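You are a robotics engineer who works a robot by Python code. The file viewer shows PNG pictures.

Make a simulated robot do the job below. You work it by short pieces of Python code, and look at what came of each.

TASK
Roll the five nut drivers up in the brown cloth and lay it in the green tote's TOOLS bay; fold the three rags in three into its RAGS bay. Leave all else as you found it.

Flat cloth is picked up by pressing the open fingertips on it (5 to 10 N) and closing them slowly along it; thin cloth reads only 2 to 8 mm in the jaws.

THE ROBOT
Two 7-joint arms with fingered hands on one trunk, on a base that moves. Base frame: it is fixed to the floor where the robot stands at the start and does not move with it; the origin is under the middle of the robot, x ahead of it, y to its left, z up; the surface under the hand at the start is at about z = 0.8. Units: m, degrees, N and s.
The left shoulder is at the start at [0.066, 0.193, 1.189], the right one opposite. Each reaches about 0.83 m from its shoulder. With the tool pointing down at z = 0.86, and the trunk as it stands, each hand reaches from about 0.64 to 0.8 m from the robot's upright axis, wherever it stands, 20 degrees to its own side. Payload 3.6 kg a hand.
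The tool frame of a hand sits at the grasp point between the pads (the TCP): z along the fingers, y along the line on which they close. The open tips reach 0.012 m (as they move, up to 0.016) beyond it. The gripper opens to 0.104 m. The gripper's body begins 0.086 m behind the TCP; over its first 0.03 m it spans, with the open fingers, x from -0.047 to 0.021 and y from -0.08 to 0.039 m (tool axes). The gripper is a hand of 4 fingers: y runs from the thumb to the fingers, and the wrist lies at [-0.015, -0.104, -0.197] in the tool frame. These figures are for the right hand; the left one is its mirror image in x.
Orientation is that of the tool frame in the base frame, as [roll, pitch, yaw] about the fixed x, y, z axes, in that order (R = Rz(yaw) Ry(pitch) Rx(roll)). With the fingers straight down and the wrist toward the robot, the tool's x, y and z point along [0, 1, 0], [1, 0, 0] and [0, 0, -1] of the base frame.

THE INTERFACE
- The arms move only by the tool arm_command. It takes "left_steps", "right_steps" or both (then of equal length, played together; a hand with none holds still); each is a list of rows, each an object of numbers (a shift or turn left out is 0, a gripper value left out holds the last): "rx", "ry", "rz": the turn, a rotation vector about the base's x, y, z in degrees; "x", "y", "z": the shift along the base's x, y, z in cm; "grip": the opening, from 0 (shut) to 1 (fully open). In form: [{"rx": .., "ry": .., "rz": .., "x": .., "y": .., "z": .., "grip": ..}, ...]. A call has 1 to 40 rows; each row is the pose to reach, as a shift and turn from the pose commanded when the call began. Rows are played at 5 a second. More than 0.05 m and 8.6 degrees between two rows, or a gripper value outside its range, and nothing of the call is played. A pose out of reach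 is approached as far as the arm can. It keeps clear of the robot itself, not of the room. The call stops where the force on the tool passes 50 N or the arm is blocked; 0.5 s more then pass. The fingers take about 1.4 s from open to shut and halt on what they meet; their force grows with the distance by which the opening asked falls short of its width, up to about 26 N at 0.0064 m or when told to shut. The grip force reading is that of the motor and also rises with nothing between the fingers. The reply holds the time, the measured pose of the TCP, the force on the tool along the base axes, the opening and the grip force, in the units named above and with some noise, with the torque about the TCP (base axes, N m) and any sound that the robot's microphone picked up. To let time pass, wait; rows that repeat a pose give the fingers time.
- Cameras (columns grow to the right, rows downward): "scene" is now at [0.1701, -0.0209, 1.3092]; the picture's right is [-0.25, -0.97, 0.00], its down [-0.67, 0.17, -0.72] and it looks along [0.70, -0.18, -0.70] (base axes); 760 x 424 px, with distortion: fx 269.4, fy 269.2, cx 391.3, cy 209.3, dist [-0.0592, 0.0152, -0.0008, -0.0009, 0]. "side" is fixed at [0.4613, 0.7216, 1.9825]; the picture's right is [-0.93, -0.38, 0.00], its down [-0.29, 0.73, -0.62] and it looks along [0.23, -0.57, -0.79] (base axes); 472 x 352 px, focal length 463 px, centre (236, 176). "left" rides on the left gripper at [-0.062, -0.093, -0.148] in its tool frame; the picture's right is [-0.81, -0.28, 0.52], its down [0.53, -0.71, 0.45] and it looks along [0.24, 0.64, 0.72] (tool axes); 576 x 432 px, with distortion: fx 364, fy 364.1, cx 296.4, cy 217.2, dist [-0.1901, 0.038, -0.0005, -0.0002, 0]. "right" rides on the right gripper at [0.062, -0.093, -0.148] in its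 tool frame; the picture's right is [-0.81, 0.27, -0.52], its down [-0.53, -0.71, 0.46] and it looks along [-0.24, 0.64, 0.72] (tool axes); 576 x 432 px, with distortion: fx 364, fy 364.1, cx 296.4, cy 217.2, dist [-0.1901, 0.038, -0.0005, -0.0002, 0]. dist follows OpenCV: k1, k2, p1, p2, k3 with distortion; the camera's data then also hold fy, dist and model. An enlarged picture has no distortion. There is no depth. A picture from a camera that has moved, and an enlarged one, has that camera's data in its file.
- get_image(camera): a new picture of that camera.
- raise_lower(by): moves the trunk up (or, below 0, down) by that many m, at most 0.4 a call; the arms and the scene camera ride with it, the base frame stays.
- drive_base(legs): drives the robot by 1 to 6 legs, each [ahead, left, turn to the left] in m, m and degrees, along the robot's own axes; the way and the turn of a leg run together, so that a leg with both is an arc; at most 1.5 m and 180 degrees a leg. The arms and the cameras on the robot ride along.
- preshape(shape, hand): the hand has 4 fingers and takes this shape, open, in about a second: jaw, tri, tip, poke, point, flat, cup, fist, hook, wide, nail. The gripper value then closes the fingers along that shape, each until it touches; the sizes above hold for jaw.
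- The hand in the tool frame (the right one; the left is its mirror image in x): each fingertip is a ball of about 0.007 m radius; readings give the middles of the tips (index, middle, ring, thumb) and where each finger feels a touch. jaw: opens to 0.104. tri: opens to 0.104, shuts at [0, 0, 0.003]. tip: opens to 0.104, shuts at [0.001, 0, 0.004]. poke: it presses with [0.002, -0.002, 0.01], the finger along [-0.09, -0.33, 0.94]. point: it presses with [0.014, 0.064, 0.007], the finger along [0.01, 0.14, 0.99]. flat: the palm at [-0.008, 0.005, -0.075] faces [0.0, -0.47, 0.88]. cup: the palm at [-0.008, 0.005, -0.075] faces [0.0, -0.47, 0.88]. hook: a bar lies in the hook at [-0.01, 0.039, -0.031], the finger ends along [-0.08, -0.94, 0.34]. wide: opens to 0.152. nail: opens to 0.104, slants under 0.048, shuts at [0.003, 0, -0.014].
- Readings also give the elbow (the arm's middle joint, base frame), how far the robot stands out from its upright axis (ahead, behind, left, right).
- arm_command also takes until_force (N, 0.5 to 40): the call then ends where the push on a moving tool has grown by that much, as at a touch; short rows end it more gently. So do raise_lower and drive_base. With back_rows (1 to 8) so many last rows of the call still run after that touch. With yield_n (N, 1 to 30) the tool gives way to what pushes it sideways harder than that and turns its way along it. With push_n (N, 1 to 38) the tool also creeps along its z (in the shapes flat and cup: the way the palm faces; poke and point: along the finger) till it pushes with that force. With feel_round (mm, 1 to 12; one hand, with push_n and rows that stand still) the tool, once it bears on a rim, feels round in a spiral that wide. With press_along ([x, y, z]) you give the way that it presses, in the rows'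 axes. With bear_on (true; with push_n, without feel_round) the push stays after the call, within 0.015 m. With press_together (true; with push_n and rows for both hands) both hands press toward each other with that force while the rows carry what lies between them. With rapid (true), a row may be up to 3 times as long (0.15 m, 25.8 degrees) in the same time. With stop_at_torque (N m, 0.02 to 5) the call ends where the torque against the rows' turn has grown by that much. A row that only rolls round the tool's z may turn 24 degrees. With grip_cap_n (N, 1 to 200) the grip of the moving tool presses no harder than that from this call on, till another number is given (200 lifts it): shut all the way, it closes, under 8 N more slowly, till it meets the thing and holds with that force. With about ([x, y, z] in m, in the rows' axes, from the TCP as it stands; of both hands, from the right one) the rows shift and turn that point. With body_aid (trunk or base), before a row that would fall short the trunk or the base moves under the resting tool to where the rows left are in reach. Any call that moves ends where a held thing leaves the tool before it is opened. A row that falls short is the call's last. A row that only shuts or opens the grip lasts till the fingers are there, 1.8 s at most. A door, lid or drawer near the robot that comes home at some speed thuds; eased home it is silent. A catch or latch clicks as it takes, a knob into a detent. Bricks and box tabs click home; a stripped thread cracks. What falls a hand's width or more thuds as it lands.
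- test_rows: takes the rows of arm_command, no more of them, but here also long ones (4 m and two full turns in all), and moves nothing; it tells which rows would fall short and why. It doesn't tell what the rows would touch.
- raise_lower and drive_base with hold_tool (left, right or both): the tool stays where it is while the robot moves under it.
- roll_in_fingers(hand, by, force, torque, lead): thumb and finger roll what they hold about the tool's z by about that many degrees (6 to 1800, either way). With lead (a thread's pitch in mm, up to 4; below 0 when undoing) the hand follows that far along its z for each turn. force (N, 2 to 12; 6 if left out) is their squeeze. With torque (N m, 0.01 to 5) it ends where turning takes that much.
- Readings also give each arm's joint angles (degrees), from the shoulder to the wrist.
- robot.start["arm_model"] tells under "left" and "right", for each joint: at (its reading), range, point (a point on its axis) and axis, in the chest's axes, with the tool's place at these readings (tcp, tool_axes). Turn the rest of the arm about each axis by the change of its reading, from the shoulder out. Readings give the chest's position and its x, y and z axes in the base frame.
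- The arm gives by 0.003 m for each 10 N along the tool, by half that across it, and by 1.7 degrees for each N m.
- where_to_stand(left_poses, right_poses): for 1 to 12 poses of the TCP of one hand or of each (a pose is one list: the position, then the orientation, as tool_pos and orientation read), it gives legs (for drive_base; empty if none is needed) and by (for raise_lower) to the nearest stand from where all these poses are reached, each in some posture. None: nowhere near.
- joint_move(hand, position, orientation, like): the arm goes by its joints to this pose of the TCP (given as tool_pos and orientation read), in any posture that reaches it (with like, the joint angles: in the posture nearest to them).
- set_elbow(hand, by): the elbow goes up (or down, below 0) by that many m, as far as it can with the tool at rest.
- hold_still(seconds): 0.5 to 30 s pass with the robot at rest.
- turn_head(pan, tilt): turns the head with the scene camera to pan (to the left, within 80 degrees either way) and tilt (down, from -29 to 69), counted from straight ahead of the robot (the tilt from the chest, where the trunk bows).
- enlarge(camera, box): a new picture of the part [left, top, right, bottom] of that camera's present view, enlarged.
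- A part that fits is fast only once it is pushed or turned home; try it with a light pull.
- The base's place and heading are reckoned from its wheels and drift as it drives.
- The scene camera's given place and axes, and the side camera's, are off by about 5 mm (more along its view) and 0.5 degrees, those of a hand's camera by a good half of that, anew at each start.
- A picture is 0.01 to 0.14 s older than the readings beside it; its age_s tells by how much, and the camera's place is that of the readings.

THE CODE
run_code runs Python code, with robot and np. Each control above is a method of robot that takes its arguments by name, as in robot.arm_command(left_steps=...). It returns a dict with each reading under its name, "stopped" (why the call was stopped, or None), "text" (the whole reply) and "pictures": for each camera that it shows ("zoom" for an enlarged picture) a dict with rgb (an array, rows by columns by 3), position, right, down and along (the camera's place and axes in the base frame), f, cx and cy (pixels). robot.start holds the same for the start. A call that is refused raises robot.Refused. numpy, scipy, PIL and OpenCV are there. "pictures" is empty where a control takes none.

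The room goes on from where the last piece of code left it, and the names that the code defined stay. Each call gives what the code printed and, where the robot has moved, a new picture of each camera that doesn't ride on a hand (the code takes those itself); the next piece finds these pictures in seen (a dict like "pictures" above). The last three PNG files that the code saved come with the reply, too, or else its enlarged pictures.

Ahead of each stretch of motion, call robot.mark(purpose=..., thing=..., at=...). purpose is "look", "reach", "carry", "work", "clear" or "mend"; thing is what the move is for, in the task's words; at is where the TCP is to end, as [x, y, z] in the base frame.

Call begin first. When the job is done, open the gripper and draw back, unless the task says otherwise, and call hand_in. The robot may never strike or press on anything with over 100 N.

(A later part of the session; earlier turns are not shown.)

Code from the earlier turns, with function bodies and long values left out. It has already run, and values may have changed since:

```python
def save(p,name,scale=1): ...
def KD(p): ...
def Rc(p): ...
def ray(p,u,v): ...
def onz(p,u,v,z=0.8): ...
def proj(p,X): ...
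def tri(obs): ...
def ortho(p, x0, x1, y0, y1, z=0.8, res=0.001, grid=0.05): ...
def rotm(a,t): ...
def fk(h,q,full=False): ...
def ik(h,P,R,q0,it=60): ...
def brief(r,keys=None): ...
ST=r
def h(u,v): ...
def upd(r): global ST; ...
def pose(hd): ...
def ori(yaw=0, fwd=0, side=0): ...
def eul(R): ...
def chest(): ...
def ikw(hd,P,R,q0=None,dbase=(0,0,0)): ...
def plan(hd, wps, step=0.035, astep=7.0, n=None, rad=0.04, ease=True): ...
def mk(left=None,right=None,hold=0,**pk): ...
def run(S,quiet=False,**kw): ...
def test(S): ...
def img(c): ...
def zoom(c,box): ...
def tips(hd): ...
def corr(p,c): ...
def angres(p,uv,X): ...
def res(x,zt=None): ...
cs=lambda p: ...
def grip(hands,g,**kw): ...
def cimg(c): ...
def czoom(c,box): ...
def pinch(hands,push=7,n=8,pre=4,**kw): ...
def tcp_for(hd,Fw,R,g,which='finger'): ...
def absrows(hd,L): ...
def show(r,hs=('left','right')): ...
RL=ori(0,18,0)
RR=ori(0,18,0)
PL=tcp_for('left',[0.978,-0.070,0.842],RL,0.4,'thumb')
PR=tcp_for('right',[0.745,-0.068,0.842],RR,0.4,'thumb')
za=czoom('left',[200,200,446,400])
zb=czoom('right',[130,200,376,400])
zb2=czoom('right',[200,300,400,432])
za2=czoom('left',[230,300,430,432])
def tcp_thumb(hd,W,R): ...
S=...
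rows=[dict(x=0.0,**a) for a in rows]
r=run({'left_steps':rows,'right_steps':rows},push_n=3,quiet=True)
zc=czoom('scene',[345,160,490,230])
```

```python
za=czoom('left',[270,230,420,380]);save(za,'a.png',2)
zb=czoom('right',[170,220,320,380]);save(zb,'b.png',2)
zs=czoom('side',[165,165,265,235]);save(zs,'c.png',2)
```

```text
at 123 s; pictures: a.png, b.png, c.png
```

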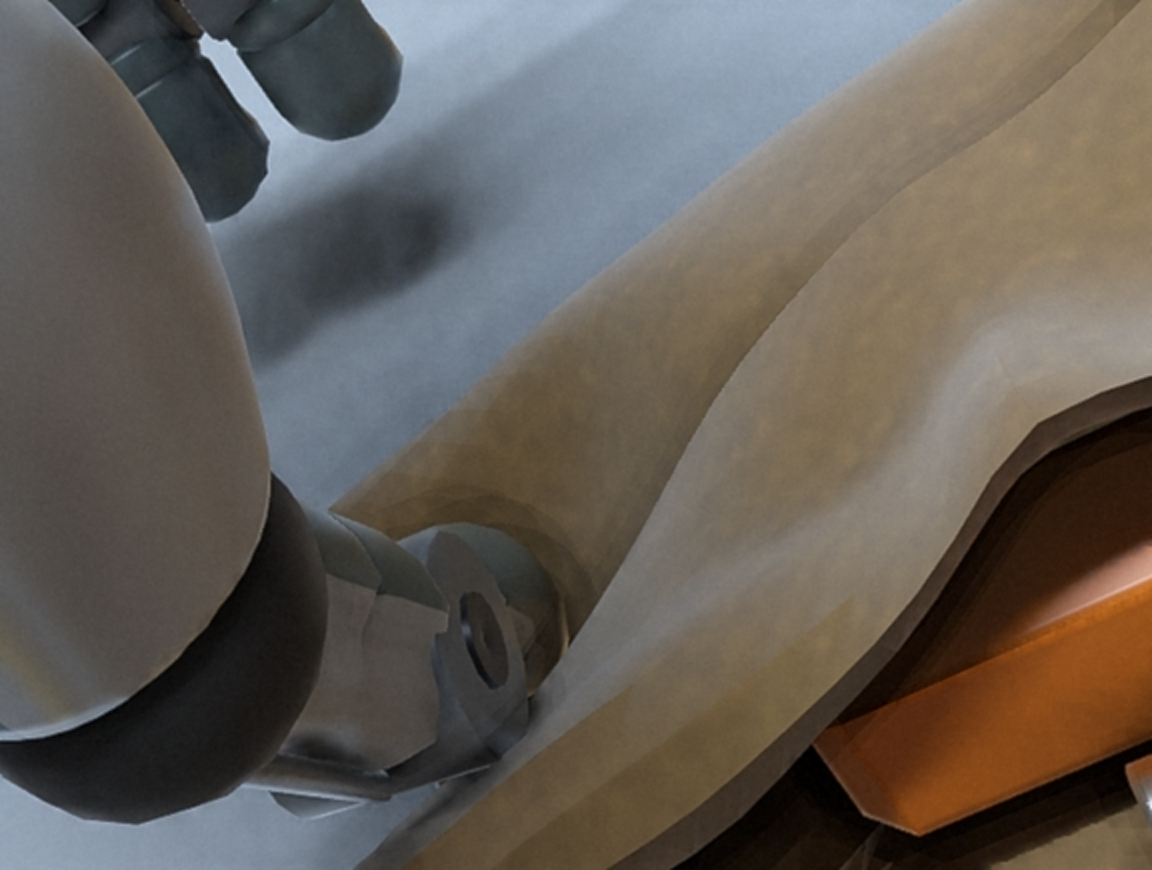

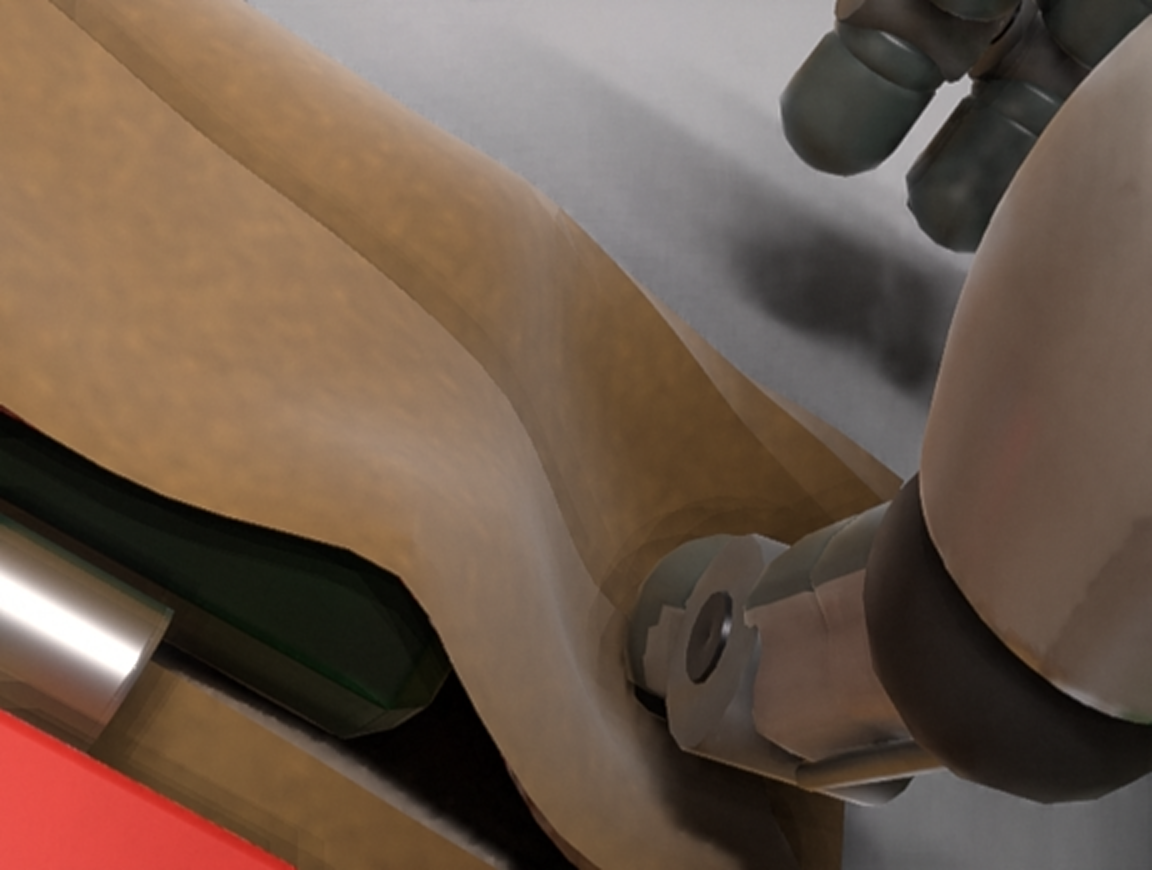

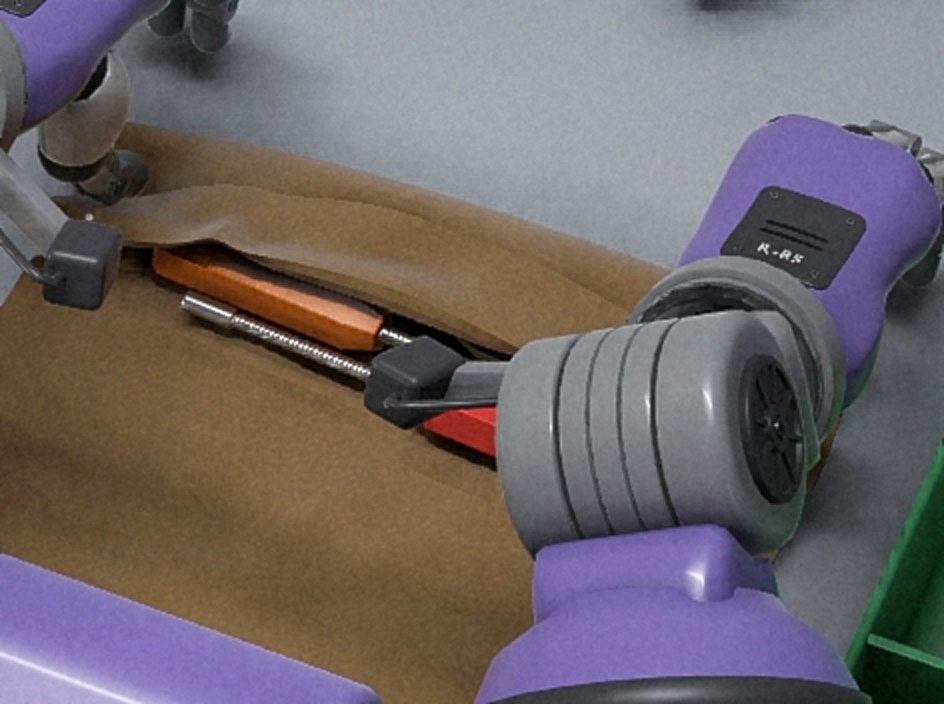

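```python
def thumbrows(hd,L,sd=0):
    return absrows(hd,[(tcp_thumb(hd,[x,y,z],ori(0,f,sd)),ori(0,f,sd),0.4) for x,y,z,f in L])
S={'right_steps':thumbrows('right',[(0.743,-0.036,0.817,18),(0.743,-0.041,0.8195,18),(0.743,-0.047,0.819,17),(0.743,-0.048,0.815,16),(0.743,-0.048,0.8135,15)])}
r=run(S,quiet=True);show(r,('right',));print(tips('right')[3])
zb=czoom('right',[170,220,320,380]);save(zb,'b.png',2)
```

```text
right F [-0.2, 1.7, 4.1] T [0.07, 0.0, 0.02] touch None w 0.0415 gf 0.0 ori [165.1, 0.1, -0.3] pos [0.7405, -0.0711, 0.8223]
[ 0.7392 -0.0441  0.8124]
at 125 s; pictures: scene, side, b.png
```

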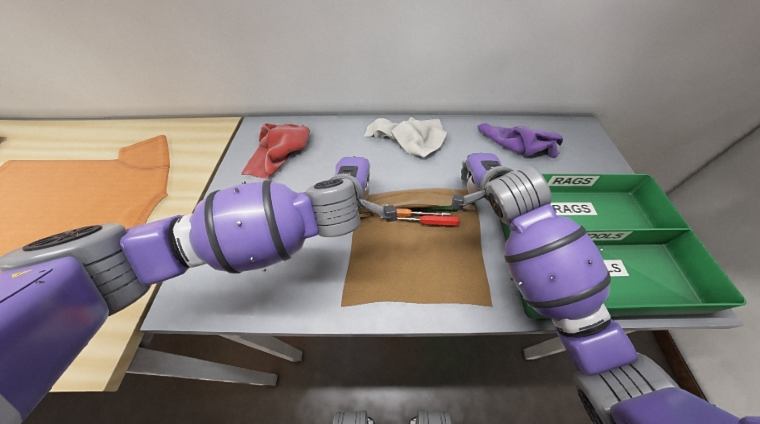

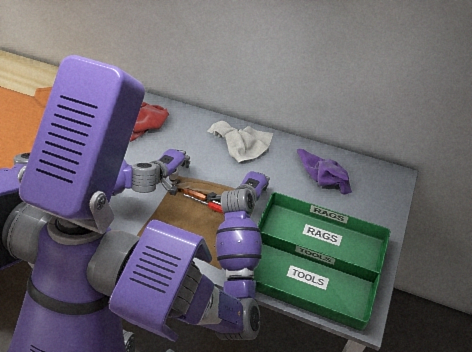

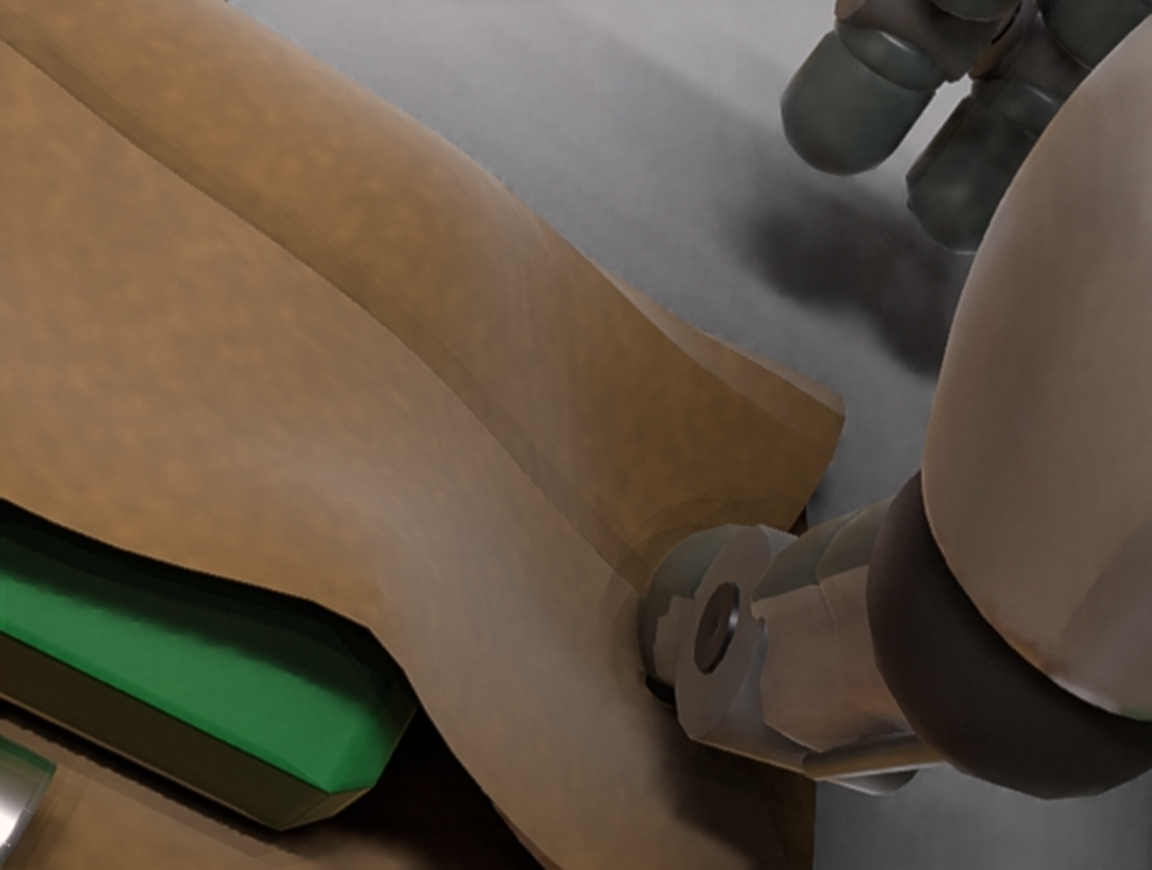

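```python
S={'left_steps':thumbrows('left',[(0.979,-0.036,0.817,17),(0.978,-0.031,0.8195,15),(0.977,-0.024,0.822,13),(0.975,-0.016,0.826,11),(0.973,-0.008,0.830,9),(0.971,0.001,0.834,7),(0.969,0.010,0.837,5)])}
r=run(S,quiet=True);show(r,('left',));print(tips('left'))
save(czoom('left',[200,130,576,432]),'a.png',2);save(czoom('right',[0,130,376,432]),'b.png',2)
zs=czoom('side',[160,160,270,240]);save(zs,'c.png',2)
```

```text
left F [-0.3, -0.1, -0.2] T [-0.01, -0.04, 0.03] touch None w 0.0425 gf 0.0 ori [174.9, -0.3, 0.0] pos [0.9708, -0.0184, 0.8374]
[[ 0.9652 -0.0464  0.836 ]
 [ 0.9812 -0.0467  0.8353]
 [ 0.999  -0.0473  0.8406]
 [ 0.9703  0.0105  0.8312]]
at 127 s; pictures: scene, side, a.png, b.png, c.png
```

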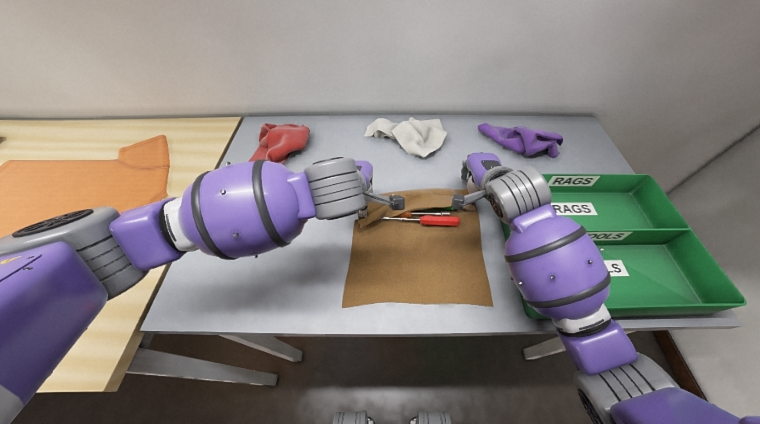

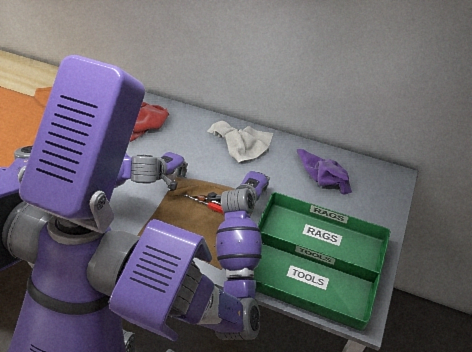

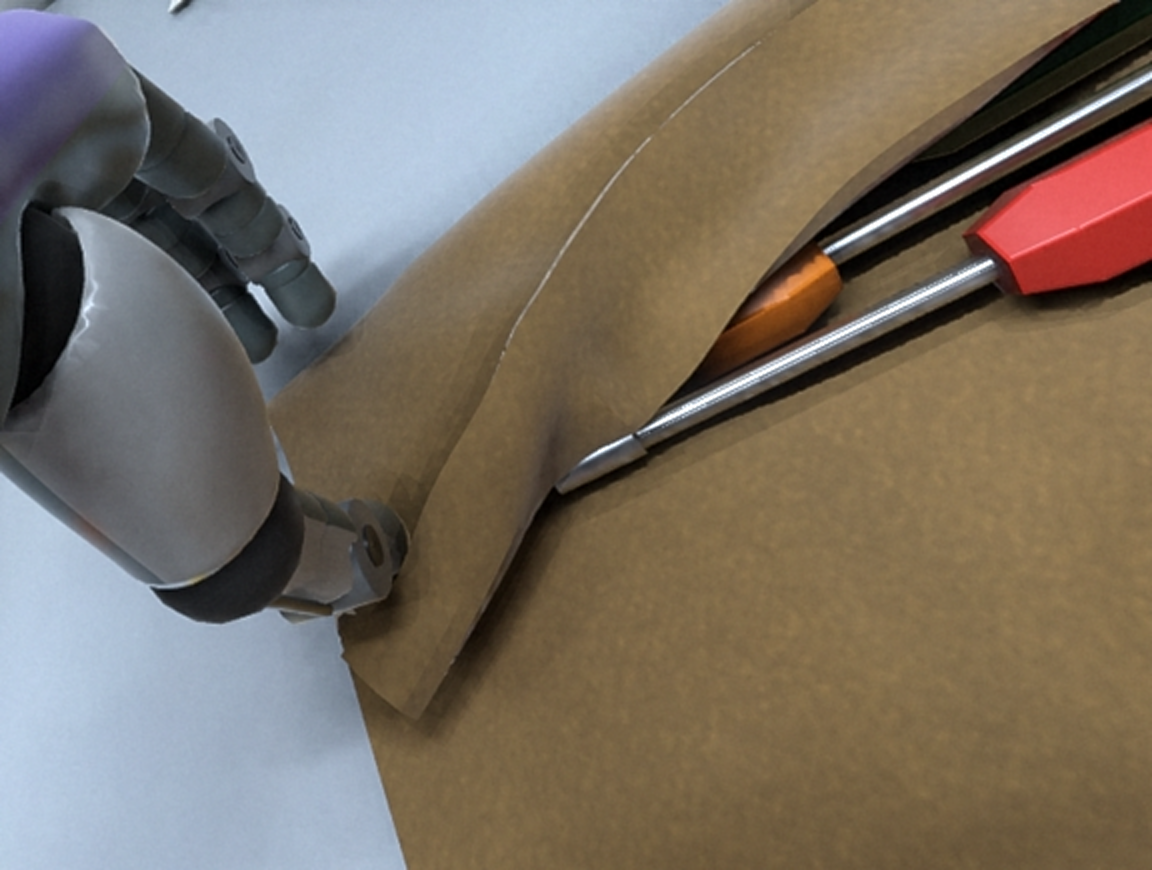

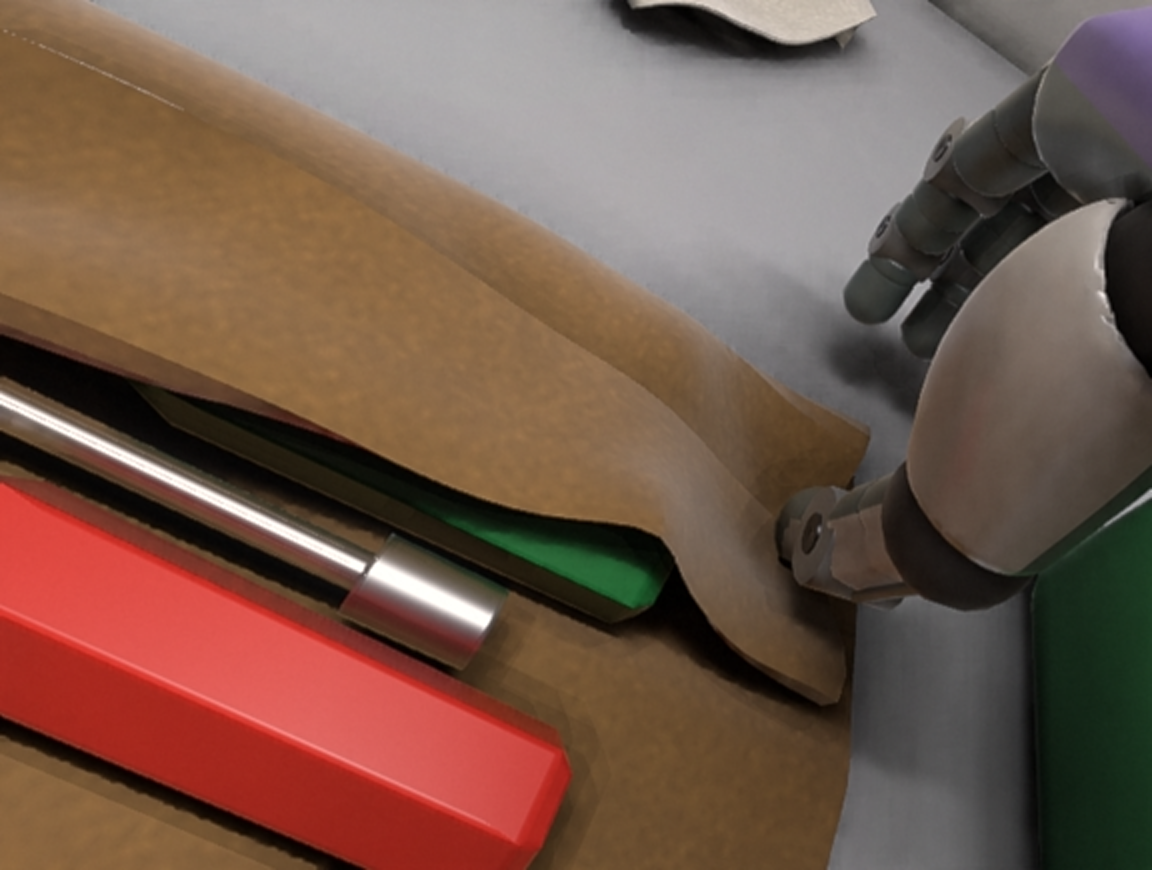

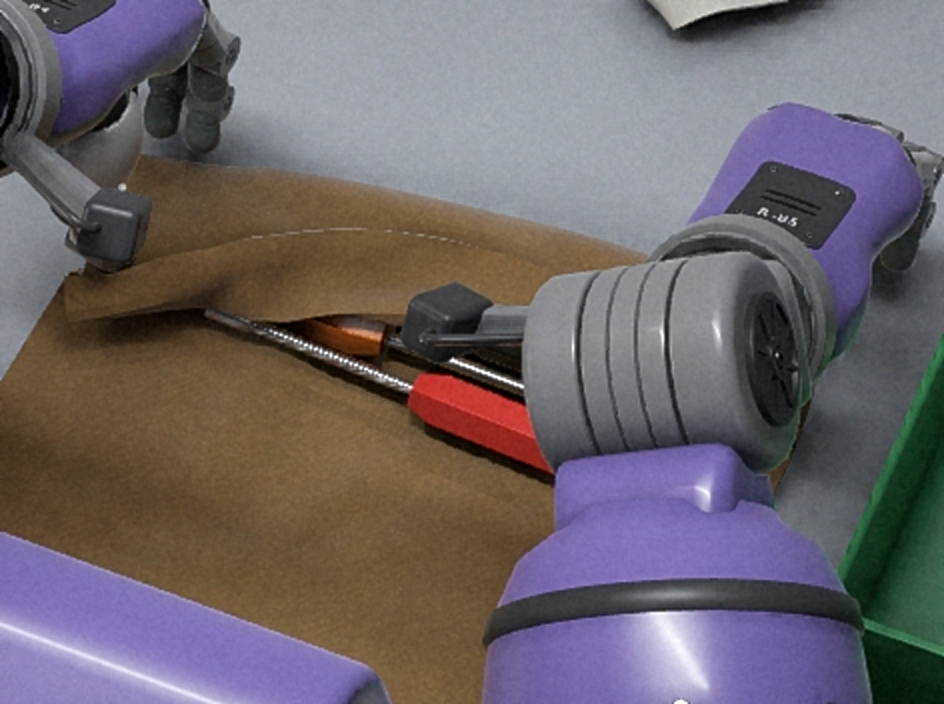

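```python
za=czoom('left',[300,110,520,330]);save(za,'a.png',2)
zb=czoom('right',[0,40,220,260]);save(zb,'b.png',2)
zc=czoom('scene',[345,170,490,240]);save(zc,'c.png',2)
```

```text
at 127 s; pictures: a.png, b.png, c.png
```

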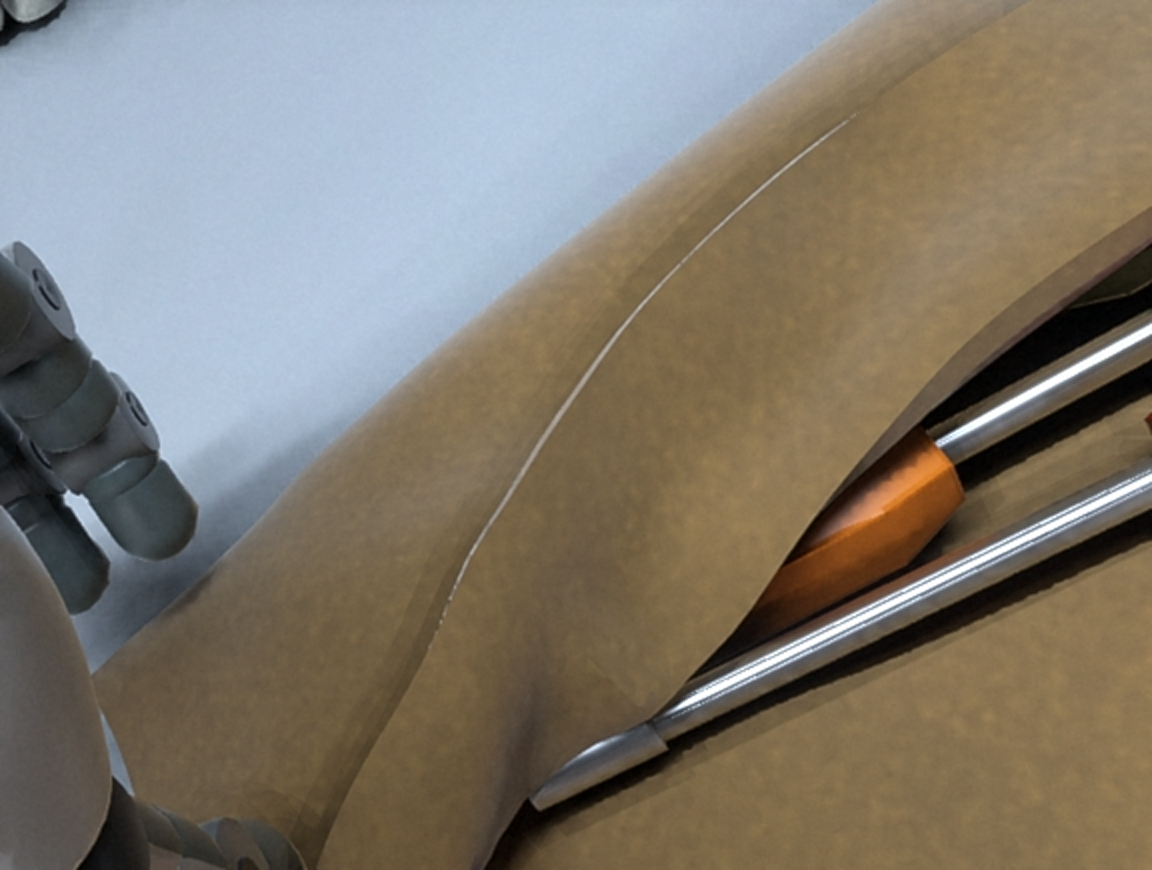

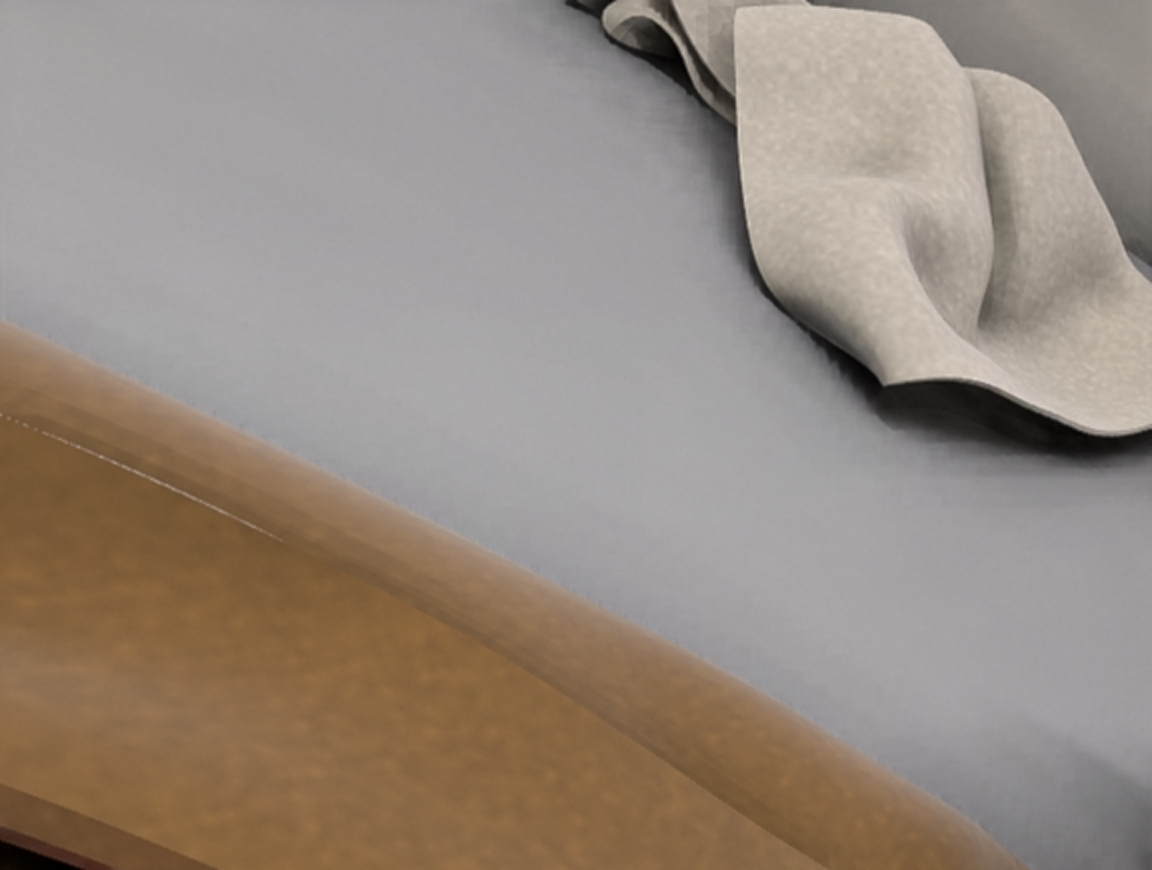

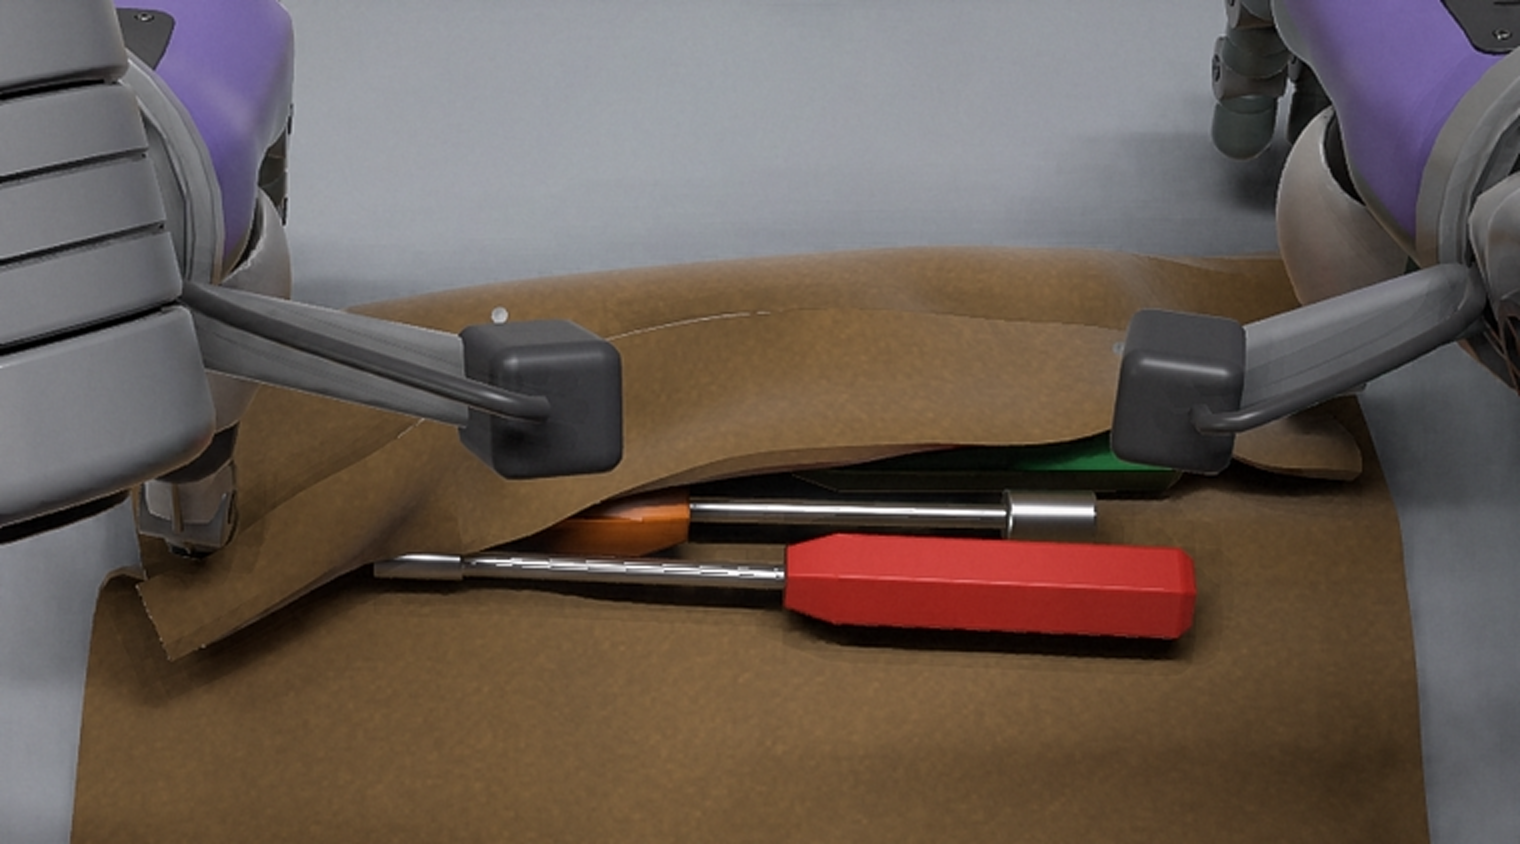

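```python
for uv in [(850,120),(730,215),(620,332),(540,450),(470,555),(430,650),(380,735),(330,830)]:
    print(uv,onz(za,*h(*uv),0.825),onz(za,*h(*uv),0.832))
print('scene edge');
for uv in [(1100,327),(1000,318),(870,311),(770,312),(610,336),(420,420),(300,480)]: print(uv,onz(zc,*h(*uv),0.827))
print('fold',[onz(zc,*h(*uv),0.818) for uv in [(360,303),(600,268),(900,247),(1150,255),(1270,259)]])
print('org neck',tri([(za,*h(940,448)),(zc,*h(690,510))]),'org sock',onz(zc,*h(1050,513),0.8115),'red sock',onz(zc,*h(420,566),0.8115),'red butt',onz(zc,*h(1190,595),0.8115))
zb=czoom('right',[150,200,330,400])
print(tips('right'));save(zb,'b.png',2)
```

```text
(850, 120) [ 0.8517 -0.0475  0.825 ] [ 0.8544 -0.0414  0.832 ]
(730, 215) [ 0.8716 -0.0444  0.825 ] [ 0.8734 -0.0384  0.832 ]
(620, 332) [ 0.8929 -0.0369  0.825 ] [ 0.8938 -0.0313  0.832 ]
(540, 450) [ 0.9109 -0.0266  0.825 ] [ 0.9109 -0.0215  0.832 ]
(470, 555) [ 0.9263 -0.0176  0.825 ] [ 0.9256 -0.0129  0.832 ]
(430, 650) [ 0.937 -0.008  0.825] [ 0.9358 -0.0037  0.832 ]
(380, 735) [ 0.9479 -0.0007  0.825 ] [0.9462 0.0033 0.832 ]
(330, 830) [0.9589 0.0076 0.825 ] [0.9567 0.0112 0.832 ]
scene edge
(1100, 327) [ 0.7833 -0.0423  0.827 ]
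(1000, 318) [ 0.8042 -0.0445  0.827 ]
(870, 311) [ 0.8316 -0.046   0.827 ]
(770, 312) [ 0.8529 -0.0455  0.827 ]
(610, 336) [ 0.8869 -0.0387  0.827 ]
(420, 420) [ 0.9264 -0.0163  0.827 ]
(300, 480) [ 0.9505 -0.0009  0.827 ]
fold [array([ 0.9407, -0.054 ,  0.818 ]), array([ 0.8885, -0.0644,  0.818 ]), array([ 0.8224, -0.0711,  0.818 ]), array([ 0.7677, -0.0695,  0.818 ]), array([ 0.7416, -0.0687,  0.818 ])]
org neck (array([ 0.87  , -0.0054,  0.8109]), [0.0001, 0.0001]) org sock [ 0.7951 -0.0051  0.8115] red sock [0.9261 0.0096 0.8115] red butt [0.7686 0.0148 0.8115]
[[ 0.7458 -0.1005  0.8257]
 [ 0.7287 -0.1008  0.826 ]
 [ 0.7125 -0.1008  0.8293]
 [ 0.7403 -0.0451  0.8122]]
at 127 s; pictures: b.png
```

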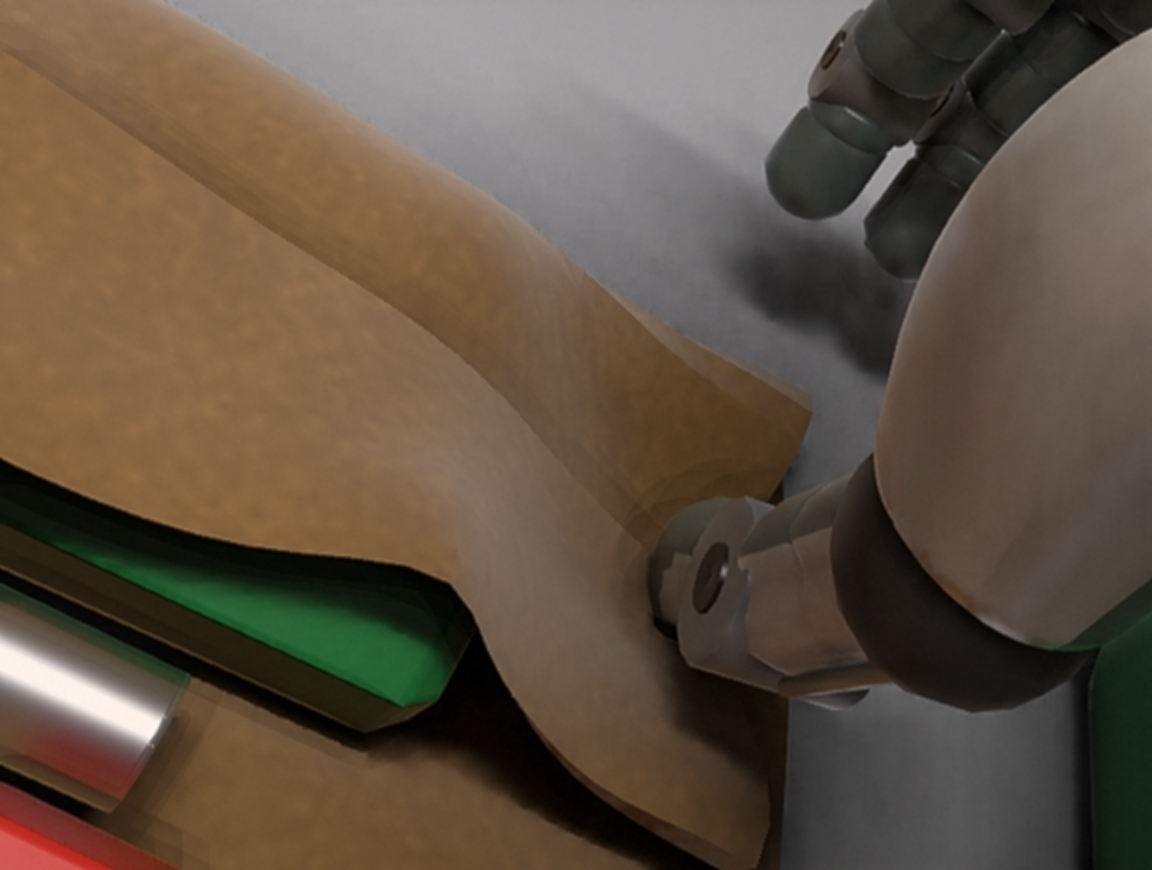

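```python
def tcp_tip(hd,W,R,i): return np.array(W)-R@np.array(ST[hd+'_fingertips'][i])
RL=ori(15,-3,0)
S=mk(left=[(tcp_tip('left',[0.955,-0.040,0.850],RL,0),ori(5,0,0)),(tcp_tip('left',[0.932,-0.029,0.847],RL,0),RL),(tcp_tip('left',[0.932,-0.026,0.8275],RL,0),RL)],
     right=[([0.740,-0.071,0.85],None),([0.735,-0.06,0.875],ori(0,5,15))],step=0.015,rad=0.01)
test(S);r=run(S,quiet=True);show(r);print(tips('left'))
save(czoom('left',[220,170,440,370]),'a.png',2)
S={'left_steps':absrows('left',[(tcp_tip('left',w,RL,0),RL,0.4) for w in [(0.928,-0.023,0.8275),(0.923,-0.020,0.828),(0.919,-0.016,0.830),(0.916,-0.011,0.8325),(0.914,-0.006,0.834)]])}
r=run(S,quiet=True);show(r,('left',));print(tips('left'))
save(czoom('left',[220,170,440,370]),'b.png',2);save(czoom('right',[0,60,330,360]),'c.png',2)
```

```text
every row is in reach
left fingertips at the last pose, as now bent (base frame): [[0.931, -0.026, 0.827], [0.948, -0.022, 0.827], [0.964, -0.019, 0.831], [0.922, 0.03, 0.831]]
right fingertips at the last pose, as now bent (base frame): [[0.742, -0.088, 0.873], [0.726, -0.088, 0.869], [0.709, -0.089, 0.867], [0.736, -0.031, 0.867]]
left F [-0.2, 0.2, 0.2] T [-0.02, -0.03, 0.01] touch None w 0.0425 gf 0.1 ori [-177.2, 0.2, 15.1] pos [0.93, 0.0023, 0.8332]
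right F [-0.1, 0.5, 0.0] T [-0.06, -0.02, 0.01] touch None w 0.0415 gf 0.0 ori [174.8, -15.1, 1.4] pos [0.7352, -0.0593, 0.8737]
[[ 0.9318 -0.0258  0.828 ]
 [ 0.9472 -0.0218  0.8271]
 [ 0.9648 -0.0184  0.8322]
 [ 0.9218  0.0306  0.831 ]]
left F [0.2, -0.2, -0.4] T [0.0, 0.02, -0.03] touch None w 0.0425 gf 0.0 ori [-176.8, 0.1, 15.0] pos [0.9124, 0.022, 0.8388]
[[ 0.9141 -0.0061  0.8334]
 [ 0.9296 -0.0021  0.8325]
 [ 0.9472  0.0012  0.8376]
 [ 0.9043  0.0503  0.8368]]
at 130 s; pictures: scene, side, a.png, b.png, c.png
```

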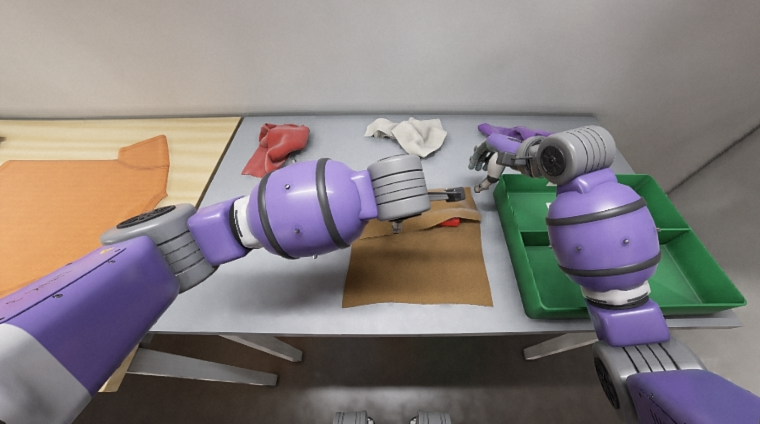

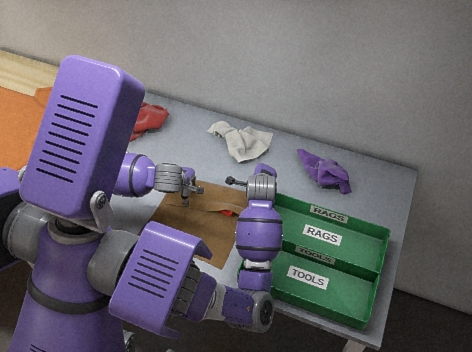

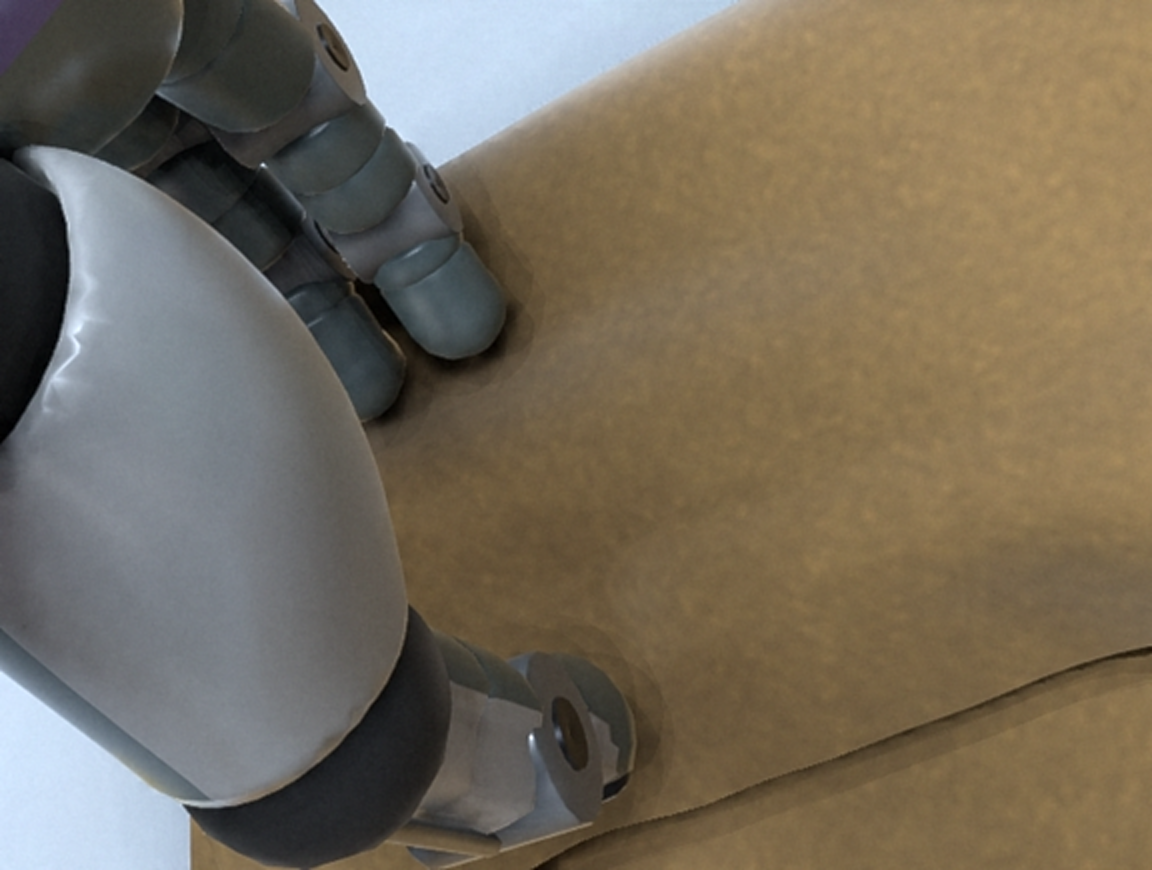

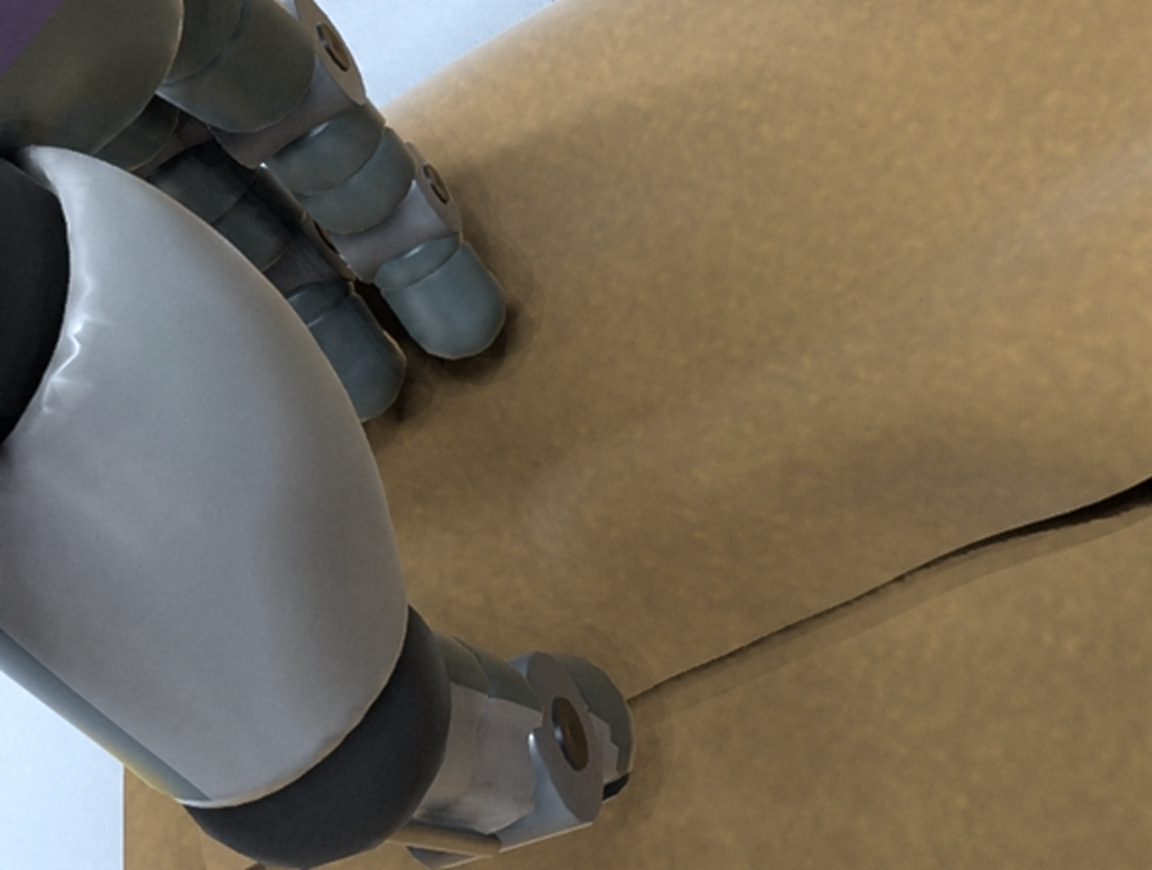

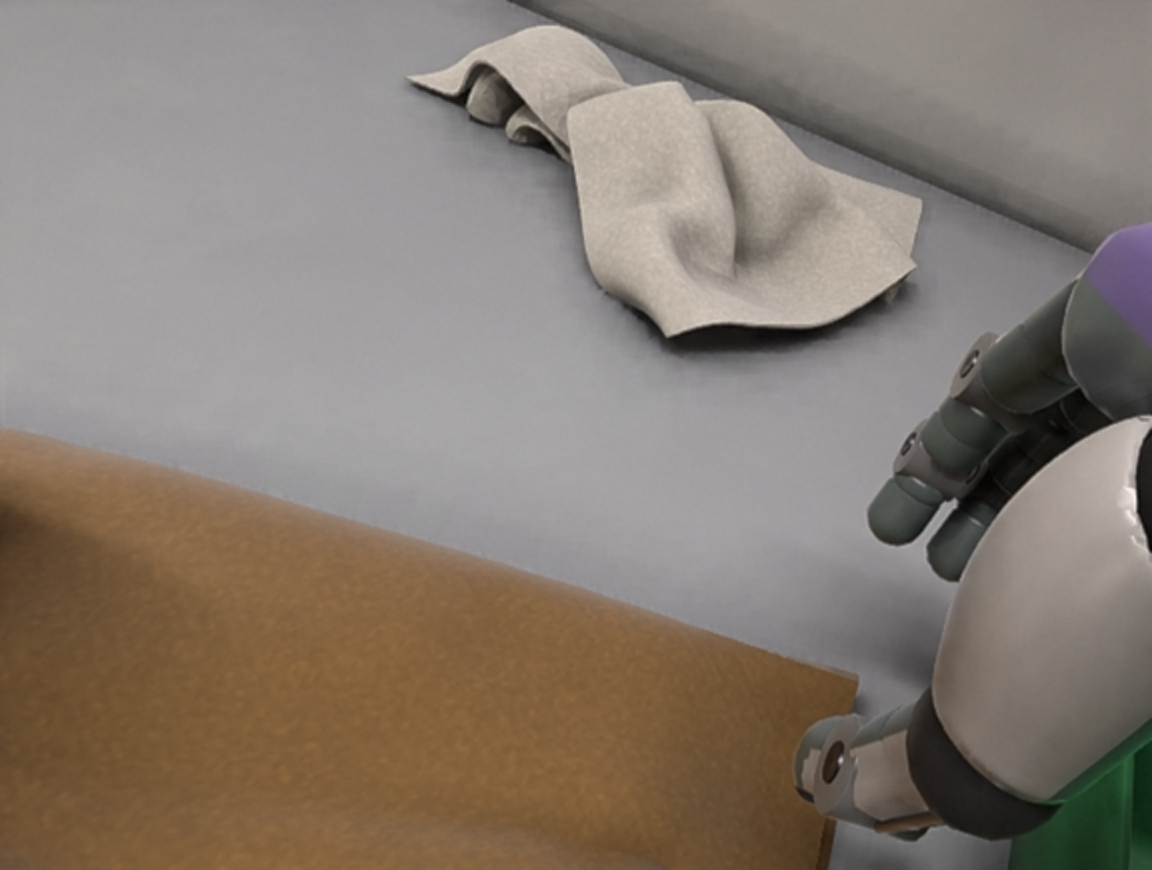

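```python
zc=czoom('scene',[325,175,510,320]);save(zc,'a.png',2)
zs=czoom('side',[130,160,280,280]);save(zs,'b.png',2)
lc=cimg('left');save(lc,'c.png',2)
```

```text
at 130 s; pictures: a.png, b.png, c.png
```

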